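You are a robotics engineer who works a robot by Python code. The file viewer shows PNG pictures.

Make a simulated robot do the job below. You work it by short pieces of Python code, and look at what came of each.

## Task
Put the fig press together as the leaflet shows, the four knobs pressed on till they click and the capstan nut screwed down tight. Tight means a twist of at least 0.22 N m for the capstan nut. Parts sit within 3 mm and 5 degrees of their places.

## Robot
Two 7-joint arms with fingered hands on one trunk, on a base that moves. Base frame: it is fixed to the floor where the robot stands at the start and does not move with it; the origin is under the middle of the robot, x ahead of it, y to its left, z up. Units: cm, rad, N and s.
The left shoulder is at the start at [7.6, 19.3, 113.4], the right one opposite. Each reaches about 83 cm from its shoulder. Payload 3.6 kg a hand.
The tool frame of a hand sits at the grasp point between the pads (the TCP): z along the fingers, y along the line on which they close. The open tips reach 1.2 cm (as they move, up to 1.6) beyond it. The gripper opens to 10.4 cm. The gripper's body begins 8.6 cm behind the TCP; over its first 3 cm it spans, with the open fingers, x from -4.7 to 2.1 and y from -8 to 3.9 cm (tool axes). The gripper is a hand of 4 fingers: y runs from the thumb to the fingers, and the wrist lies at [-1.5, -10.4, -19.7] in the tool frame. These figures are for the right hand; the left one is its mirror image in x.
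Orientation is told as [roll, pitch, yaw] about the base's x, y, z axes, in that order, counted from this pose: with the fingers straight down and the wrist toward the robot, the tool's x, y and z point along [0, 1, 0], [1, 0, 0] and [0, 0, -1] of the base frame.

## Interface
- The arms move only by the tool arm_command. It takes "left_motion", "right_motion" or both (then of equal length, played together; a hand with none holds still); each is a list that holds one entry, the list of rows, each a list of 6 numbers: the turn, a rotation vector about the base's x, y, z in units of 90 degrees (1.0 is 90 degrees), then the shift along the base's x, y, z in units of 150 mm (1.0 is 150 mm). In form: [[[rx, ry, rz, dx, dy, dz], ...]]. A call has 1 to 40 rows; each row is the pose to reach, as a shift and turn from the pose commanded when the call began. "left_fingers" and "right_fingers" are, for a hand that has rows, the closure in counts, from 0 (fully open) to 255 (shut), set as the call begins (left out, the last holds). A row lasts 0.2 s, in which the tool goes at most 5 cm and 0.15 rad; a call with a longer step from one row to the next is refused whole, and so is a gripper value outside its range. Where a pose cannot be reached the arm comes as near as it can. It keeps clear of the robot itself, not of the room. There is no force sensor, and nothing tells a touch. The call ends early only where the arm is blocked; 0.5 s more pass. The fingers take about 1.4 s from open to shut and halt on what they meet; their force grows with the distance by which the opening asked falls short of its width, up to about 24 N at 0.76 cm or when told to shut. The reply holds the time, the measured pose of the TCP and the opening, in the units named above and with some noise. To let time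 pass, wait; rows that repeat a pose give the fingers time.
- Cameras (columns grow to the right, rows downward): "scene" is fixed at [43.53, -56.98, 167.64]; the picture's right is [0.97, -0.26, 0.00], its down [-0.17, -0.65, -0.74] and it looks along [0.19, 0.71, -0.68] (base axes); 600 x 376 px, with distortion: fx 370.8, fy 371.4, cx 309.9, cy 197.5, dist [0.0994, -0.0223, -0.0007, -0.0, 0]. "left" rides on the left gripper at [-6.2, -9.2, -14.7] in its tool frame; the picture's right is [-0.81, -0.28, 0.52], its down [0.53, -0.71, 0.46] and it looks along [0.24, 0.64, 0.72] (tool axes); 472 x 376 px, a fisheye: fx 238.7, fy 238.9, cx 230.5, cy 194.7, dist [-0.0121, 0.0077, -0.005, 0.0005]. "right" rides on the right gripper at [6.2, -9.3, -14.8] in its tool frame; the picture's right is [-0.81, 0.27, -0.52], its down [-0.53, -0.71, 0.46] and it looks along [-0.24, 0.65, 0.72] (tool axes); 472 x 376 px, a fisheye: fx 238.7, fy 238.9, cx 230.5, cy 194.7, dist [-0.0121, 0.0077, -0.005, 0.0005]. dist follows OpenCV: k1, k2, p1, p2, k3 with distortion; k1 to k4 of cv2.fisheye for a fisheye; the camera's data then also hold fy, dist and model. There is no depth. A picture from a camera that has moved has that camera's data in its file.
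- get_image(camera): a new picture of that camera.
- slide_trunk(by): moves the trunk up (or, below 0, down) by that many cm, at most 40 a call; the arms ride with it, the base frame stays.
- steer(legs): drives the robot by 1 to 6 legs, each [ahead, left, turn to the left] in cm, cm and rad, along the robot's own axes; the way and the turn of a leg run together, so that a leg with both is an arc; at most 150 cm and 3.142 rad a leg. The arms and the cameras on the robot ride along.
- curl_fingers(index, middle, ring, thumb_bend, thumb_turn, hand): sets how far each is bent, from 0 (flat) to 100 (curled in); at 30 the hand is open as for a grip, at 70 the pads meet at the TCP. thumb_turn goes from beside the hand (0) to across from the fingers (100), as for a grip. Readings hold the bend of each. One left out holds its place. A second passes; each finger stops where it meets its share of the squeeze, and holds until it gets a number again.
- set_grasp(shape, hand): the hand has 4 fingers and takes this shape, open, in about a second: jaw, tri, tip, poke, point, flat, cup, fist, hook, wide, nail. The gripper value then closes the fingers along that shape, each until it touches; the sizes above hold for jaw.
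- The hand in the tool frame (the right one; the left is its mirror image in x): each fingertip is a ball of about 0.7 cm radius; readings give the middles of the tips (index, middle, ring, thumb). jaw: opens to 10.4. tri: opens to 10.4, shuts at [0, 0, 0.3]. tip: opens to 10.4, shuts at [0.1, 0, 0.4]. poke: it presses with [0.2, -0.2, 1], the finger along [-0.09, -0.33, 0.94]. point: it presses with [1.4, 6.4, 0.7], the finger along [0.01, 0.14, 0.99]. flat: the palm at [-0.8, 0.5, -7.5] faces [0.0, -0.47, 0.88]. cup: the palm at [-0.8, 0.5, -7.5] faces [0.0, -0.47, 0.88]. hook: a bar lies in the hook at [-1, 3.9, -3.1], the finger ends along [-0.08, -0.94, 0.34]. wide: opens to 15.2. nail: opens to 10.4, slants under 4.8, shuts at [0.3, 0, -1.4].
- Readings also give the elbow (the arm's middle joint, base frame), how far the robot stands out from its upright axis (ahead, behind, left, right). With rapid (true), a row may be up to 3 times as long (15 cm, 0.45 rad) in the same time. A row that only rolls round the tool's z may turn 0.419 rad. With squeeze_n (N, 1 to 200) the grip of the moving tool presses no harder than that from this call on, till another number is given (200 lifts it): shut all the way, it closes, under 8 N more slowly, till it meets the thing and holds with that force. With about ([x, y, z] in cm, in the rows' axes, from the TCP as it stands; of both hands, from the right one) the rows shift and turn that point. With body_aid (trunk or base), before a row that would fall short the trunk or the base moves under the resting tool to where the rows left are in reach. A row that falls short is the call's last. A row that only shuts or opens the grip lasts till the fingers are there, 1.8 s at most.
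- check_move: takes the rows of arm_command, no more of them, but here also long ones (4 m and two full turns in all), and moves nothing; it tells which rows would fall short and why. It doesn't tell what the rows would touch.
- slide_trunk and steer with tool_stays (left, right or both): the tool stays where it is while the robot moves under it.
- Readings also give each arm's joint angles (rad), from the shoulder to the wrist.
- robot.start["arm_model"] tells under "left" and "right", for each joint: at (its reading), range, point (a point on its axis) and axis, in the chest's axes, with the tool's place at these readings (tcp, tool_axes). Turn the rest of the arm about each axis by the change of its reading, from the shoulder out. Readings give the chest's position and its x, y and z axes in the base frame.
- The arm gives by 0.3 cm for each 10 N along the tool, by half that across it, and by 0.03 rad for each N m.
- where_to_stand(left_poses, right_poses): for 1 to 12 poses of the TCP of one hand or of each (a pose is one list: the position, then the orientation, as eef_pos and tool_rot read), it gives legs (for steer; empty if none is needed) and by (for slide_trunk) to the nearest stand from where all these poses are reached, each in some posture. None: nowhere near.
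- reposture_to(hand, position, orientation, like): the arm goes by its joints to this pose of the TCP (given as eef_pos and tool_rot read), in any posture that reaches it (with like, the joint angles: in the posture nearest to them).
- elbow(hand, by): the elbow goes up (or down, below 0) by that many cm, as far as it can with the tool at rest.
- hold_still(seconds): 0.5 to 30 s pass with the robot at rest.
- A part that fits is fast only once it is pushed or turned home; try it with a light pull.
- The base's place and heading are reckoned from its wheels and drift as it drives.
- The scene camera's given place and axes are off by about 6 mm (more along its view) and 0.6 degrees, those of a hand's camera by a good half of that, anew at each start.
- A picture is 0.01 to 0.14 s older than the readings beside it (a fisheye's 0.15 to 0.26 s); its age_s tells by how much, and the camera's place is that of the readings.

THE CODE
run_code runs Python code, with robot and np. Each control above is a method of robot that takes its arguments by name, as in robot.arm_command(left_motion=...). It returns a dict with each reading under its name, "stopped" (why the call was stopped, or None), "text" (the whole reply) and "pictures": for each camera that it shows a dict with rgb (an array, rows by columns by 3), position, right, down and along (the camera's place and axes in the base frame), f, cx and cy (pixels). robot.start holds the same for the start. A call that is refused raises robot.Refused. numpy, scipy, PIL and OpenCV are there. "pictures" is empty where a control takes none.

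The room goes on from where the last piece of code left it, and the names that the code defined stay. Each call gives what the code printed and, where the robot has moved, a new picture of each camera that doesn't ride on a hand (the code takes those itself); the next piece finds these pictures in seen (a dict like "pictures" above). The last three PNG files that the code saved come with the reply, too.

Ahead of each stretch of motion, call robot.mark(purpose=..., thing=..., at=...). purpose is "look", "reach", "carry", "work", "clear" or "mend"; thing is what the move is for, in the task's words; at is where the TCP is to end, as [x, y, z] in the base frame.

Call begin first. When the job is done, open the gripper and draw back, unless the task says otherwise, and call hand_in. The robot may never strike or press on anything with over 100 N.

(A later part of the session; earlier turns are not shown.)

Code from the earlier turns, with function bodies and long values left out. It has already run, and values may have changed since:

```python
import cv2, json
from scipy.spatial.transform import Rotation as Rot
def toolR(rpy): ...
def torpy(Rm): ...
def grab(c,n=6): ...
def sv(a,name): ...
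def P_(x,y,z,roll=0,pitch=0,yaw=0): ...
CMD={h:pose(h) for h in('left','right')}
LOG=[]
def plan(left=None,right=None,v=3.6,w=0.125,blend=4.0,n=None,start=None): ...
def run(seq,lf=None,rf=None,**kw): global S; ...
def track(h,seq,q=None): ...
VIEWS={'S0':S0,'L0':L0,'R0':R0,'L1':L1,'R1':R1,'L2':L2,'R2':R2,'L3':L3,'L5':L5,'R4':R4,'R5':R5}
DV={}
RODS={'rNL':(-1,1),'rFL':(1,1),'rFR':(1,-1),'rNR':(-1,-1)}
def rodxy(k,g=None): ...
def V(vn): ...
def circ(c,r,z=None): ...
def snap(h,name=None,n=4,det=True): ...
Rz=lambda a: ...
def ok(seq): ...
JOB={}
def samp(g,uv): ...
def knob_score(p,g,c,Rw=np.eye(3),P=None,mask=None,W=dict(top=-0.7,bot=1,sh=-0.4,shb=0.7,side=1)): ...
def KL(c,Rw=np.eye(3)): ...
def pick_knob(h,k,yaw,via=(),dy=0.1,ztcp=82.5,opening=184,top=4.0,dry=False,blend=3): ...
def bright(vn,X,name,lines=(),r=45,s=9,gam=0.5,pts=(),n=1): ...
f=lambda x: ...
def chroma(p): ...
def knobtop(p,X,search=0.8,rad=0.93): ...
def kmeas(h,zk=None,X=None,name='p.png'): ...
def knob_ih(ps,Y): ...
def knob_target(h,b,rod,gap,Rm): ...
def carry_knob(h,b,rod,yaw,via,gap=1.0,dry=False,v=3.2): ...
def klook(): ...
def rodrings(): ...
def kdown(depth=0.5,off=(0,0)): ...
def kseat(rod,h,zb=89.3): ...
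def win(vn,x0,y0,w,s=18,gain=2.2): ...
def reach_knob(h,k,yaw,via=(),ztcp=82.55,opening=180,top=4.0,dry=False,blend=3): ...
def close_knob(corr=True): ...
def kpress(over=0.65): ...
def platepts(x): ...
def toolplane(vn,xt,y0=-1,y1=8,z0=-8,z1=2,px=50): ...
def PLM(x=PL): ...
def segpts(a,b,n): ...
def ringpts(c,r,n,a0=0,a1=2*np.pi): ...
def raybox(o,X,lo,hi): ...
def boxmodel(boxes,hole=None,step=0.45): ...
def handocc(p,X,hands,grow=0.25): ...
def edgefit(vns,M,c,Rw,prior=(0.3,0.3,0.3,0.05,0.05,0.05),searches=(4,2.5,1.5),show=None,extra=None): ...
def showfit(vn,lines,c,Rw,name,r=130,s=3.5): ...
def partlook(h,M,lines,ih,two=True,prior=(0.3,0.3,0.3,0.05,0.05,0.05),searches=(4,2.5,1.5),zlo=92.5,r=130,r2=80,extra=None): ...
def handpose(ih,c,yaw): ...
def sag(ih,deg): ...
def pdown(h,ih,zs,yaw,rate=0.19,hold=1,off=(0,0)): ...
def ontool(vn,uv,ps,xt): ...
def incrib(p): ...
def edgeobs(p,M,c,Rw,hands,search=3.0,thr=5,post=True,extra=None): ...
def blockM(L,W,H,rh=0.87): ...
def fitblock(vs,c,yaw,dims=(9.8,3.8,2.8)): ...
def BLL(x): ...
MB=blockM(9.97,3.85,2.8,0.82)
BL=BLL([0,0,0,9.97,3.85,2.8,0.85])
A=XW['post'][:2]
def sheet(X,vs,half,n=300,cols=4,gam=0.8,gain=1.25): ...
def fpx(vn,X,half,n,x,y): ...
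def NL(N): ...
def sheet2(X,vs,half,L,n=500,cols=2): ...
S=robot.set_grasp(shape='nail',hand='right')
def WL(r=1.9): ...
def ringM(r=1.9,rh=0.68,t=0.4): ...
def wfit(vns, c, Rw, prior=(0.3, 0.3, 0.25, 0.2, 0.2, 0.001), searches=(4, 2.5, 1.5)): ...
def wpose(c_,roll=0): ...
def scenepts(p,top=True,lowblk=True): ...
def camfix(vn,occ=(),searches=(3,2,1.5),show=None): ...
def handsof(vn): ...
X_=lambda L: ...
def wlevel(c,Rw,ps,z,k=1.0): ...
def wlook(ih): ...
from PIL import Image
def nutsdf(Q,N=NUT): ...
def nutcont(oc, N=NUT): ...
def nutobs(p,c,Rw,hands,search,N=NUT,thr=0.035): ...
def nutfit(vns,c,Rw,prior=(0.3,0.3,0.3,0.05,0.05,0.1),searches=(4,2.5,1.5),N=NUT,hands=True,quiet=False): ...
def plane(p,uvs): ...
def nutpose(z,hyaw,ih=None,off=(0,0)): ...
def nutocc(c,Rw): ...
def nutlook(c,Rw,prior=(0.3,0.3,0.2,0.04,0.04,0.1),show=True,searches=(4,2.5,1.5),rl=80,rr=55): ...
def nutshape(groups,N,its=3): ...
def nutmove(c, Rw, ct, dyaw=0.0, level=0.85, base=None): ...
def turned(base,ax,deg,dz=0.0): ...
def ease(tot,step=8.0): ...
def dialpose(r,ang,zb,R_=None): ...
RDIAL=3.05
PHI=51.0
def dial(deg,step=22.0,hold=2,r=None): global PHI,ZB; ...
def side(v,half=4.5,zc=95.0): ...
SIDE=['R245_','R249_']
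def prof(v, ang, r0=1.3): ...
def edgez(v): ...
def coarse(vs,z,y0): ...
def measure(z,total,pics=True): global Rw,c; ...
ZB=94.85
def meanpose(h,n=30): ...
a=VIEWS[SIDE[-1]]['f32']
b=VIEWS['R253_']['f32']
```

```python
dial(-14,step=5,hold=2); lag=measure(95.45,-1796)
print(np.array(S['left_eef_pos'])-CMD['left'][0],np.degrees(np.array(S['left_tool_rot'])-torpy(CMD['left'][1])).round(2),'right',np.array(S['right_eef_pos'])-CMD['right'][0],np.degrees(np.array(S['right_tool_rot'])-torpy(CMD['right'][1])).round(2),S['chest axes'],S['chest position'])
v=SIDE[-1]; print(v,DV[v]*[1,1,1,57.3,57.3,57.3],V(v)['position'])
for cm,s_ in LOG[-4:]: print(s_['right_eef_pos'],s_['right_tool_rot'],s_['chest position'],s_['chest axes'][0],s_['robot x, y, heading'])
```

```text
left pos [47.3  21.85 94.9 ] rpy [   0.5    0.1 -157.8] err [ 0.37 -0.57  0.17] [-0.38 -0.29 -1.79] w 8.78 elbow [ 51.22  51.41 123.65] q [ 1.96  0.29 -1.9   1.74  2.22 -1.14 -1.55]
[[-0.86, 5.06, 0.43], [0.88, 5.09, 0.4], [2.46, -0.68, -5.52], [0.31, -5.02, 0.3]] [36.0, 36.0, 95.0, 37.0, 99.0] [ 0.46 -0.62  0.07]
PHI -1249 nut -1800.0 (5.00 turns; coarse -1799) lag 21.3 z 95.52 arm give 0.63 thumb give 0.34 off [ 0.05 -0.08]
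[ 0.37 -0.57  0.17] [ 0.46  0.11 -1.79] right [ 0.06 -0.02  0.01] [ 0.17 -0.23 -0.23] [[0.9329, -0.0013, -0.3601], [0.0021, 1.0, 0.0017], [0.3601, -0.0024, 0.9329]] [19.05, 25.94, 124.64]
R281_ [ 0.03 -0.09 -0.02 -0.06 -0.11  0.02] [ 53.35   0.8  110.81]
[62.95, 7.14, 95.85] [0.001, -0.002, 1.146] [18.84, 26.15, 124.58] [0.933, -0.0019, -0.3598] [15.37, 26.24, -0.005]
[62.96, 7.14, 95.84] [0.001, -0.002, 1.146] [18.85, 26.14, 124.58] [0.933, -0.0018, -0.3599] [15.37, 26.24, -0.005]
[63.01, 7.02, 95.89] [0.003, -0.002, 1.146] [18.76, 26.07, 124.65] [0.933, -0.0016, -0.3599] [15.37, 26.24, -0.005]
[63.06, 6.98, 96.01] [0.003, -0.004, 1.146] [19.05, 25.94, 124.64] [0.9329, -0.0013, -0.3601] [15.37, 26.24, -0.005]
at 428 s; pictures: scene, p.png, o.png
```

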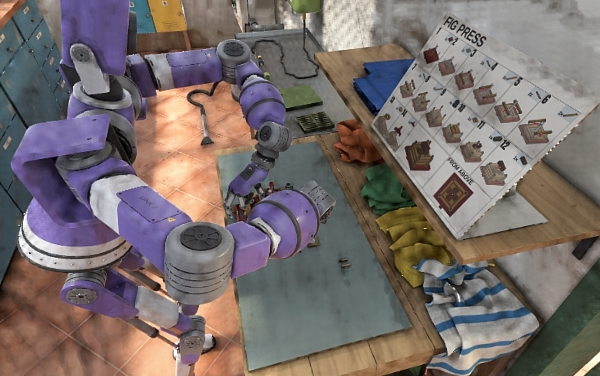

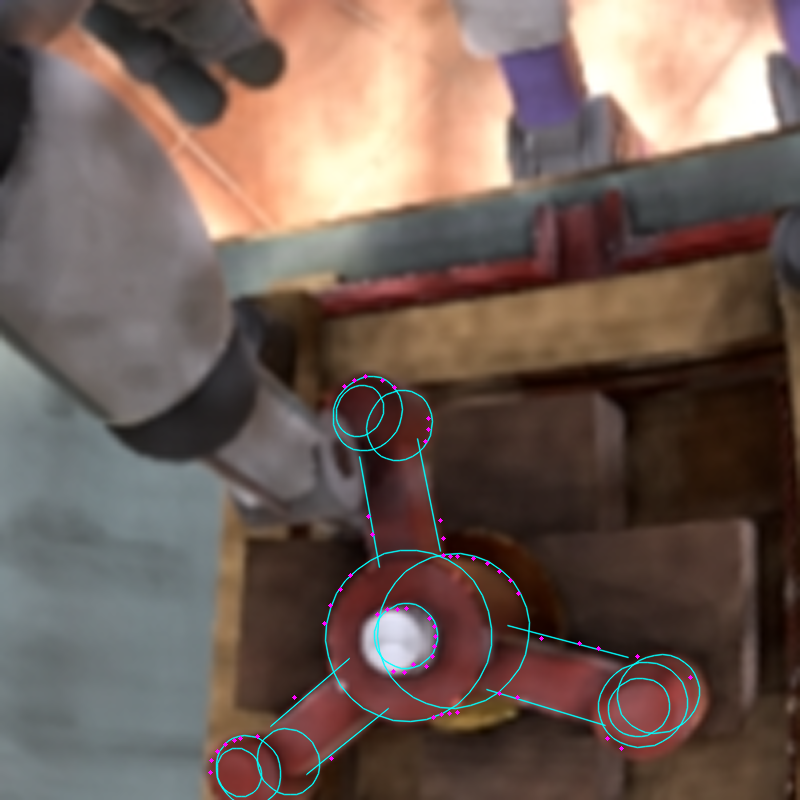

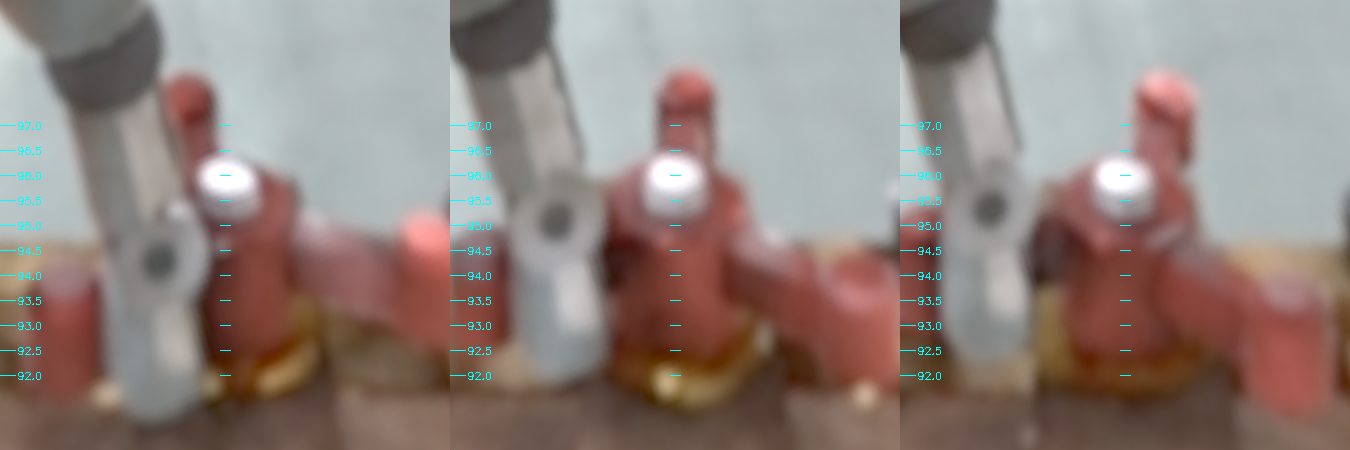

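```python
Ra=dialpose(RDIAL,PHI+14,ZB); Rb=dialpose(RDIAL,PHI+30,ZB+0.05); Rc=dialpose(RDIAL+0.1,PHI+36,ZB+1.2); Rd=dialpose(RDIAL+0.1,PHI+37,ZB+3.6)
LEND=P_(55,47,101,0,0,np.radians(-45))
s2=plan(left=[(np.array([49.5,30,103.0]),toolR([0,0,np.radians(-125)])),LEND],v=3.6,w=0.13,blend=5.0,start={'left':Rd})
rows=[Ra,Rb,Rc,Rd]+s2['left']+[LEND]
seq={'left':rows}; tr=track('left',rows); print(len(rows),max(q[3] for q,e,p in tr),max(e for q,e,p in tr)); assert ok(seq)
tips=np.array(S['left_fingertips']); print('lowest tip',[round(float((p[0]+tips@p[1].T)[:,2].min()),1) for p in rows])
robot.mark(purpose='clear',thing='capstan nut',at=[float(x) for x in LEND[0]])
run(seq)
vs=[snap('left',n=16),snap('right',n=16)]; SPZ=[95.55,95.7]
c=np.array([*A,95.45]); Rw=Rz(np.radians(73.2-1800))
for v in vs: DV[v]=np.zeros(6); camfix(v,occ=[nutocc(c,Rw)])
c,Rw=nutfit(vs,c,Rw,prior=(0.1,0.1,0.2,0.02,0.02,0.1)); print('edge',edgez(vs[1]))
bright(vs[0],np.r_[A,90],'p.png',[],r=110,s=4.2,gam=0.7); bright(vs[1],np.r_[A,88],'o.png',[],r=110,s=4.2,gam=0.7)
```

```text
22 2.30718666660763 0.019681072624758295
lowest tip [94.3, 94.4, 95.5, 97.9, 98.4, 99.4, 100.5, 101.5, 102.2, 102.4, 102.2, 102.0, 101.8, 101.7, 101.5, 101.3, 101.1, 100.9, 100.8, 100.6, 100.6, 100.6]
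left pos [ 54.98  46.89 101.02] rpy [  0.1   0.1 -45. ] err [-0.02 -0.11  0.02] [0.12 0.04 0.02] w 8.92 elbow [ 28.49  75.5  125.8 ] q [ 2.33  1.4  -2.11  2.3   1.42 -0.77  0.15]
L282_ camfix n 128 med 0.2 [-0.1  -0.09  0.09 -0.19  0.03 -0.02]
R283_ camfix n 130 med 0.21 [ 0.03 -0.16  0.   -0.08 -0.17 -0.02]
nutfit n {'L282_': 63, 'R283_': 73} med 0.21 bleed -0.03 c [54.74 25.01 95.47] off [-0.01 -0.03] rpy [ 0.28 -0.17 72.93]
edge 93.17
at 432 s; pictures: scene, p.png, o.png
```

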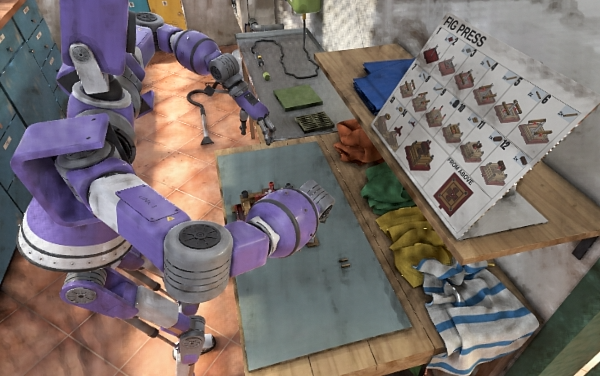

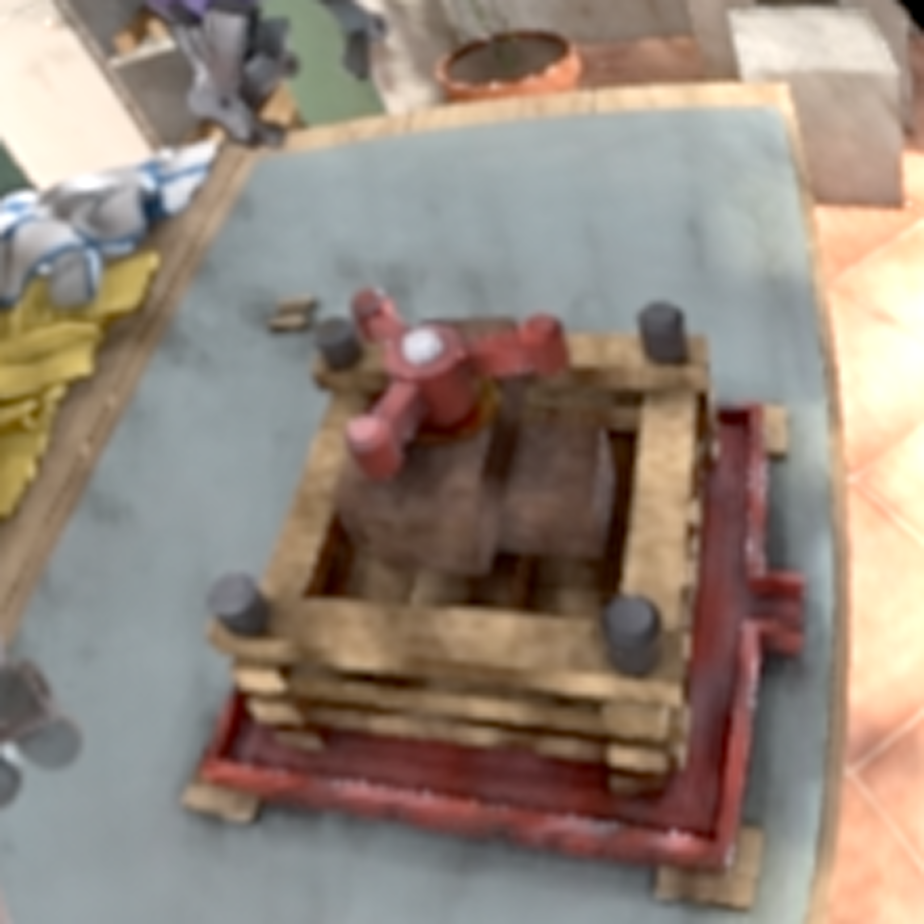

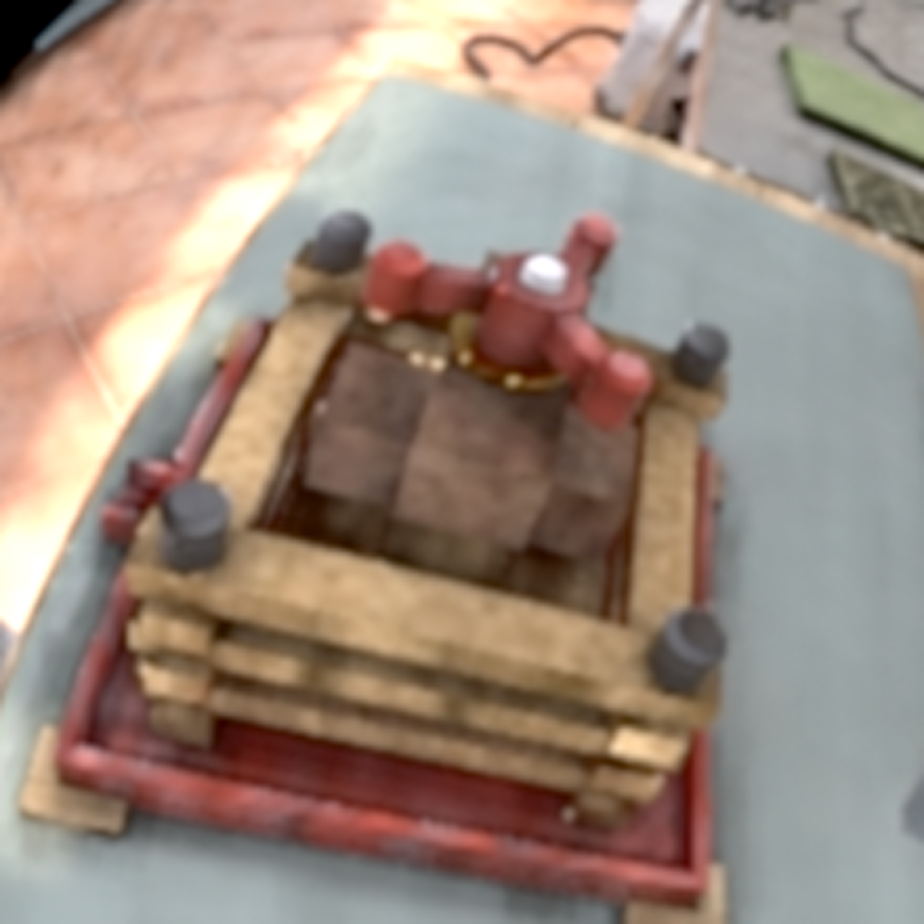

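```python
try: print(MB['P'].min(0),MB['P'].max(0),MB.get('boxes'))
except Exception as e: print(e)
occ=np.array(nutocc(c,Rw))
res={}
for nm,z,yw in(('top',92.93,-90.9),('low',90.2,-0.4)):
    P0=MB['P']; zt=P0[:,2].max()
    cb,Rb_=edgefit(vs,MB,np.r_[A,z-zt],Rz(np.radians(yw)),prior=(0.15,0.15,0.1,0.01,0.01,0.05),searches=(3,2,1.5)); res[nm]=(cb,Rb_)
    print(nm,cb+[0,0,zt],'off',cb[:2]-A,Rot.from_matrix(Rb_).as_euler('xyz',degrees=True))
lines=[res[n][0]+l@res[n][1].T for n in res for l in BL]+[circ(np.r_[rodxy(k)[:2],zz],0.95) for k in RODS for zz in(89.35,91.15)]+[circ(np.r_[A,93.27],2.0)]
bright(vs[0],np.r_[A,90],'p.png',lines,r=80,s=6,gam=0.7); bright(vs[1],np.r_[A,90],'o.png',lines,r=85,s=5.5,gam=0.7)
```

```text
[-4.99 -1.93 -2.8 ] [4.99 1.93 0.  ] [(array([-4.99, -1.93, -2.8 ]), array([4.99, 1.93, 0.  ]))]
edgefit n {'L282_': 85, 'R283_': 77} med 0.28 d [ 0.07  0.06 -0.03] [-0.02 -0.31  0.54]
top [54.81 25.1  92.9 ] off [0.07 0.06] [  0.31  -0.02 -90.36]
edgefit n {'L282_': 69, 'R283_': 88} med 0.33 d [-0.04 -0.08 -0.1 ] [-0.   -0.33  0.29]
low [54.7  24.96 90.1 ] off [-0.04 -0.08] [ 0.   -0.33 -0.11]
at 432 s; pictures: p.png, o.png
```

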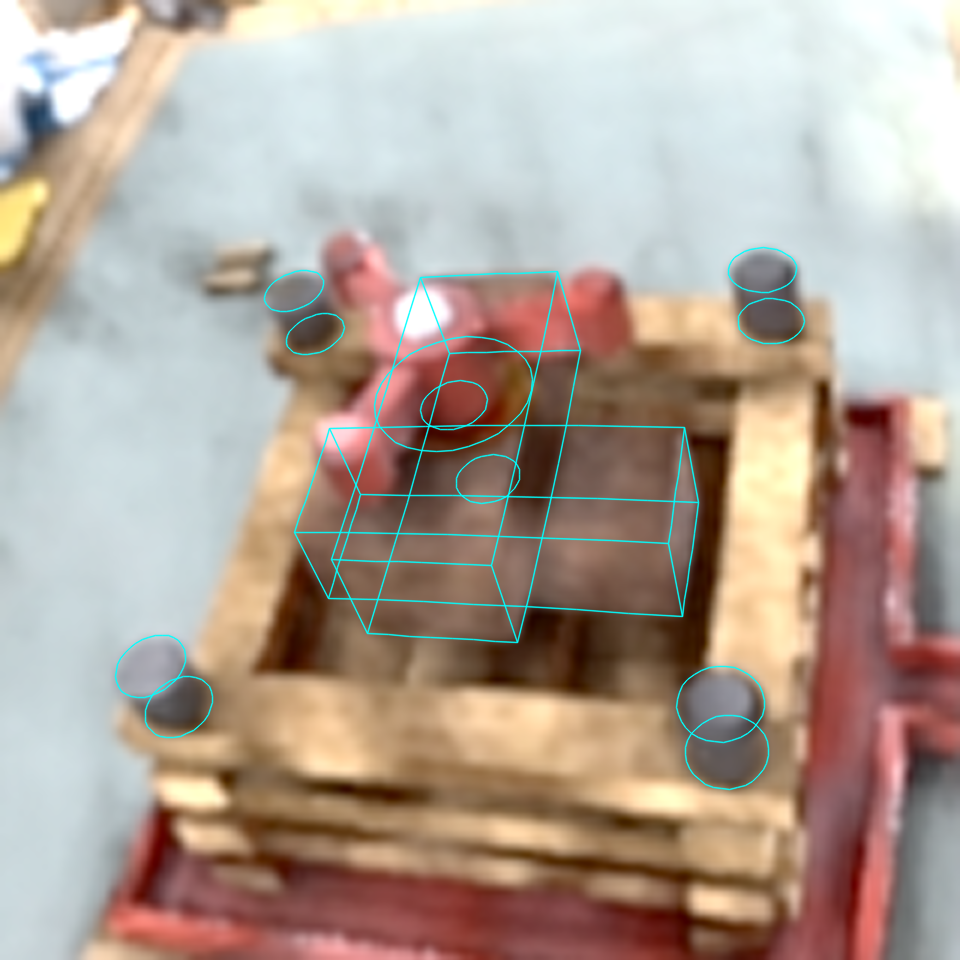

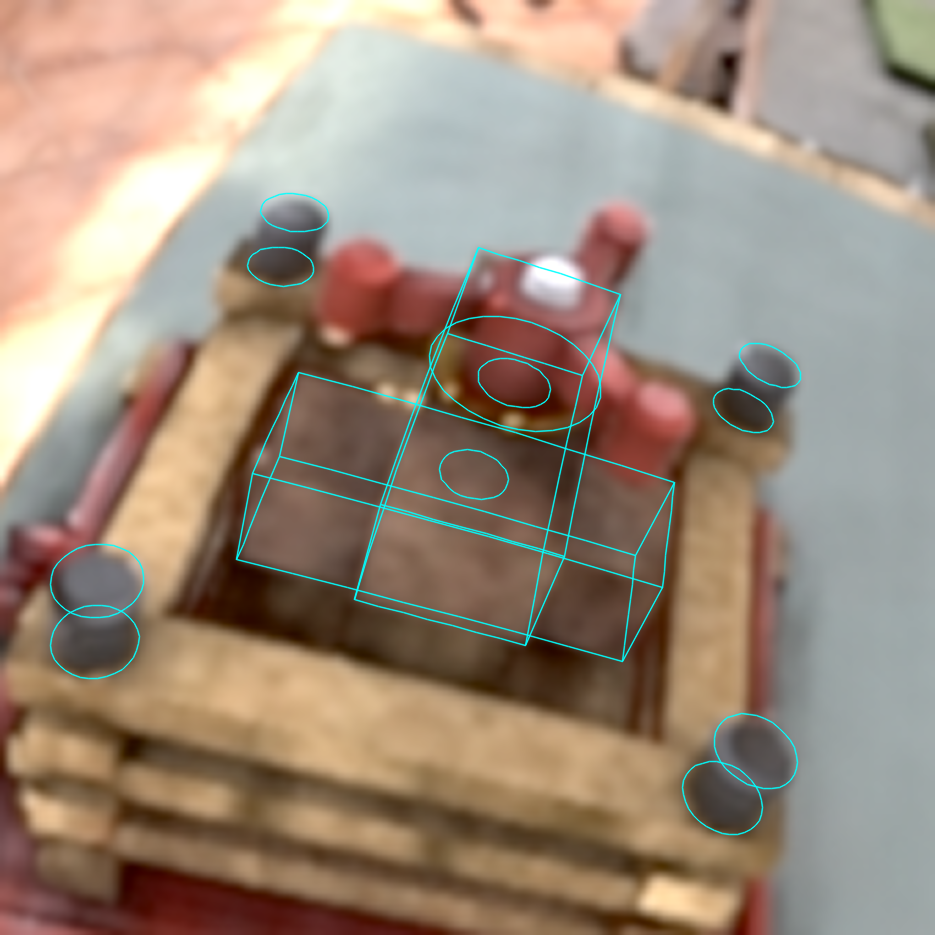

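```python
REND=P_(54,-12,103,0,0,0.45)
seq=plan(right=[REND],v=3.6,w=0.125); tr=track('right',seq['right']); print(len(seq['right']),max(q[3] for q,e,p in tr),max(e for q,e,p in tr)); assert ok(seq)
robot.mark(purpose='clear',thing='fig press',at=[float(x) for x in REND[0]])
run(seq,rf=0)
sc2=grab('scene',8)
Image.fromarray(sc2['rgb']).resize((1200,752),Image.LANCZOS).save('s.png')
s0=robot.start['pictures']['scene']['rgb'] if 'scene' in robot.start.get('pictures',{}) else None
if s0 is not None: Image.fromarray(s0).resize((1200,752),Image.LANCZOS).save('o.png')
vn=snap('left',n=8); Image.fromarray(VIEWS[vn]['rgb']).resize((944,752),Image.LANCZOS).save('l.png')
```

```text
8 2.1061073604525475 0.0020647403728156987
right pos [ 54.04 -12.23 102.9 ] rpy [ 0.1 -0.3 26. ] err [ 0.04 -0.23 -0.1 ] [ 0.23 -0.21  0.17] w 9.51 elbow [ 16.79 -24.36 122.19] q [ 2.19  1.79 -1.81  2.1   1.63 -0.95 -0.17]
at 436 s; pictures: scene, s.png, o.png, l.png
```

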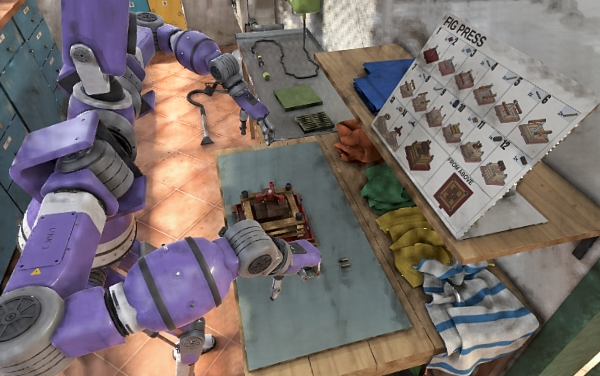

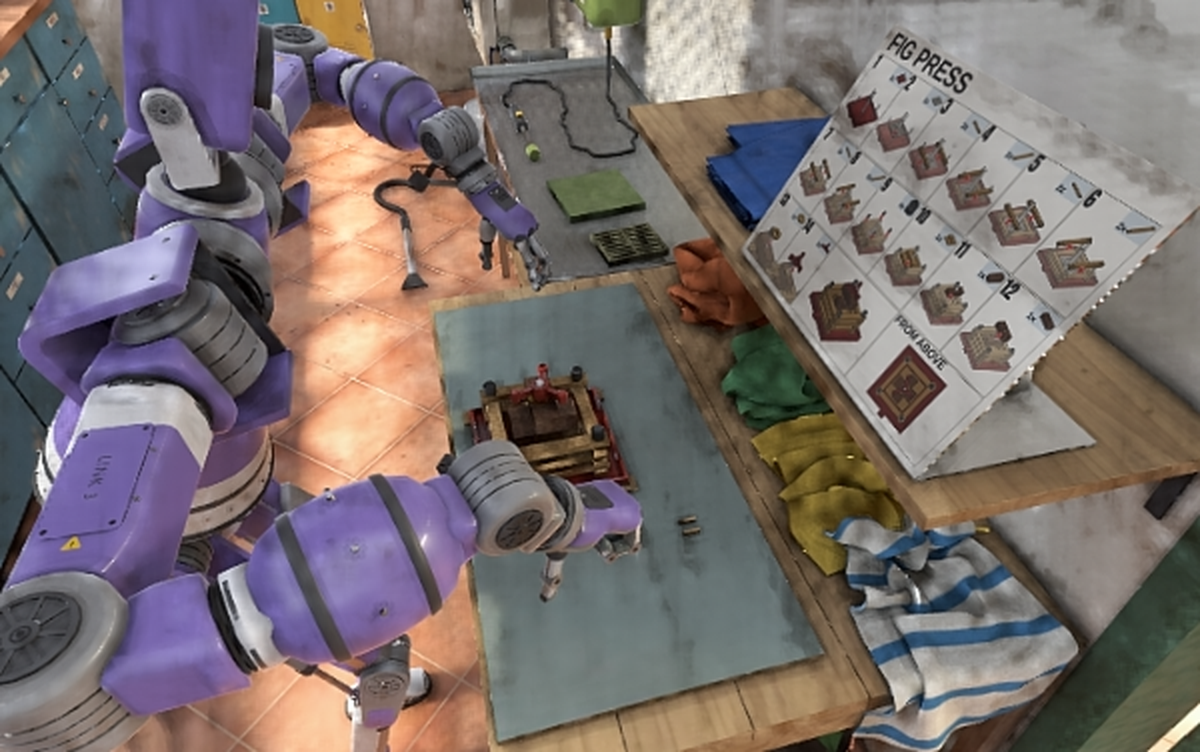

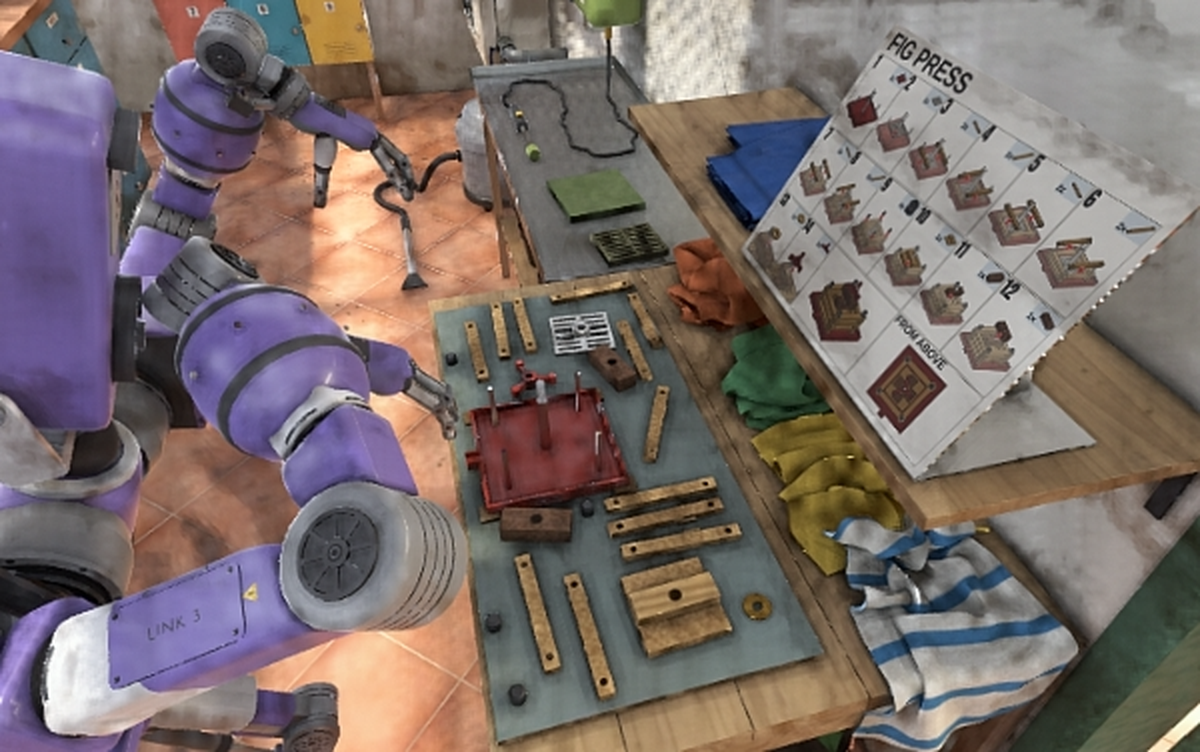

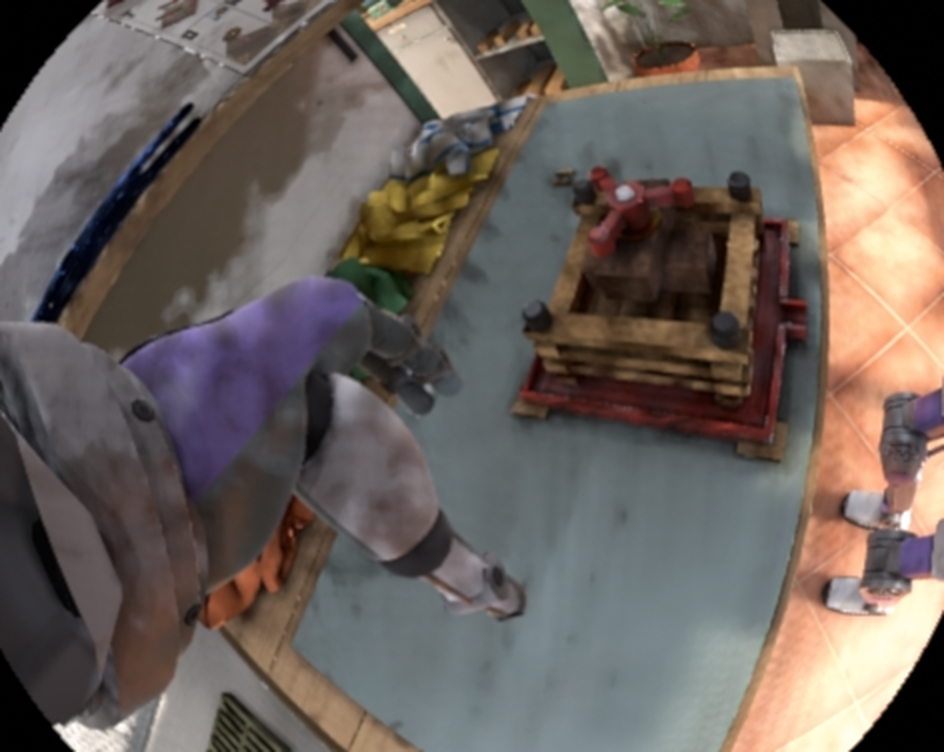

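Request:
hand_in()

```text
Handed in.
```

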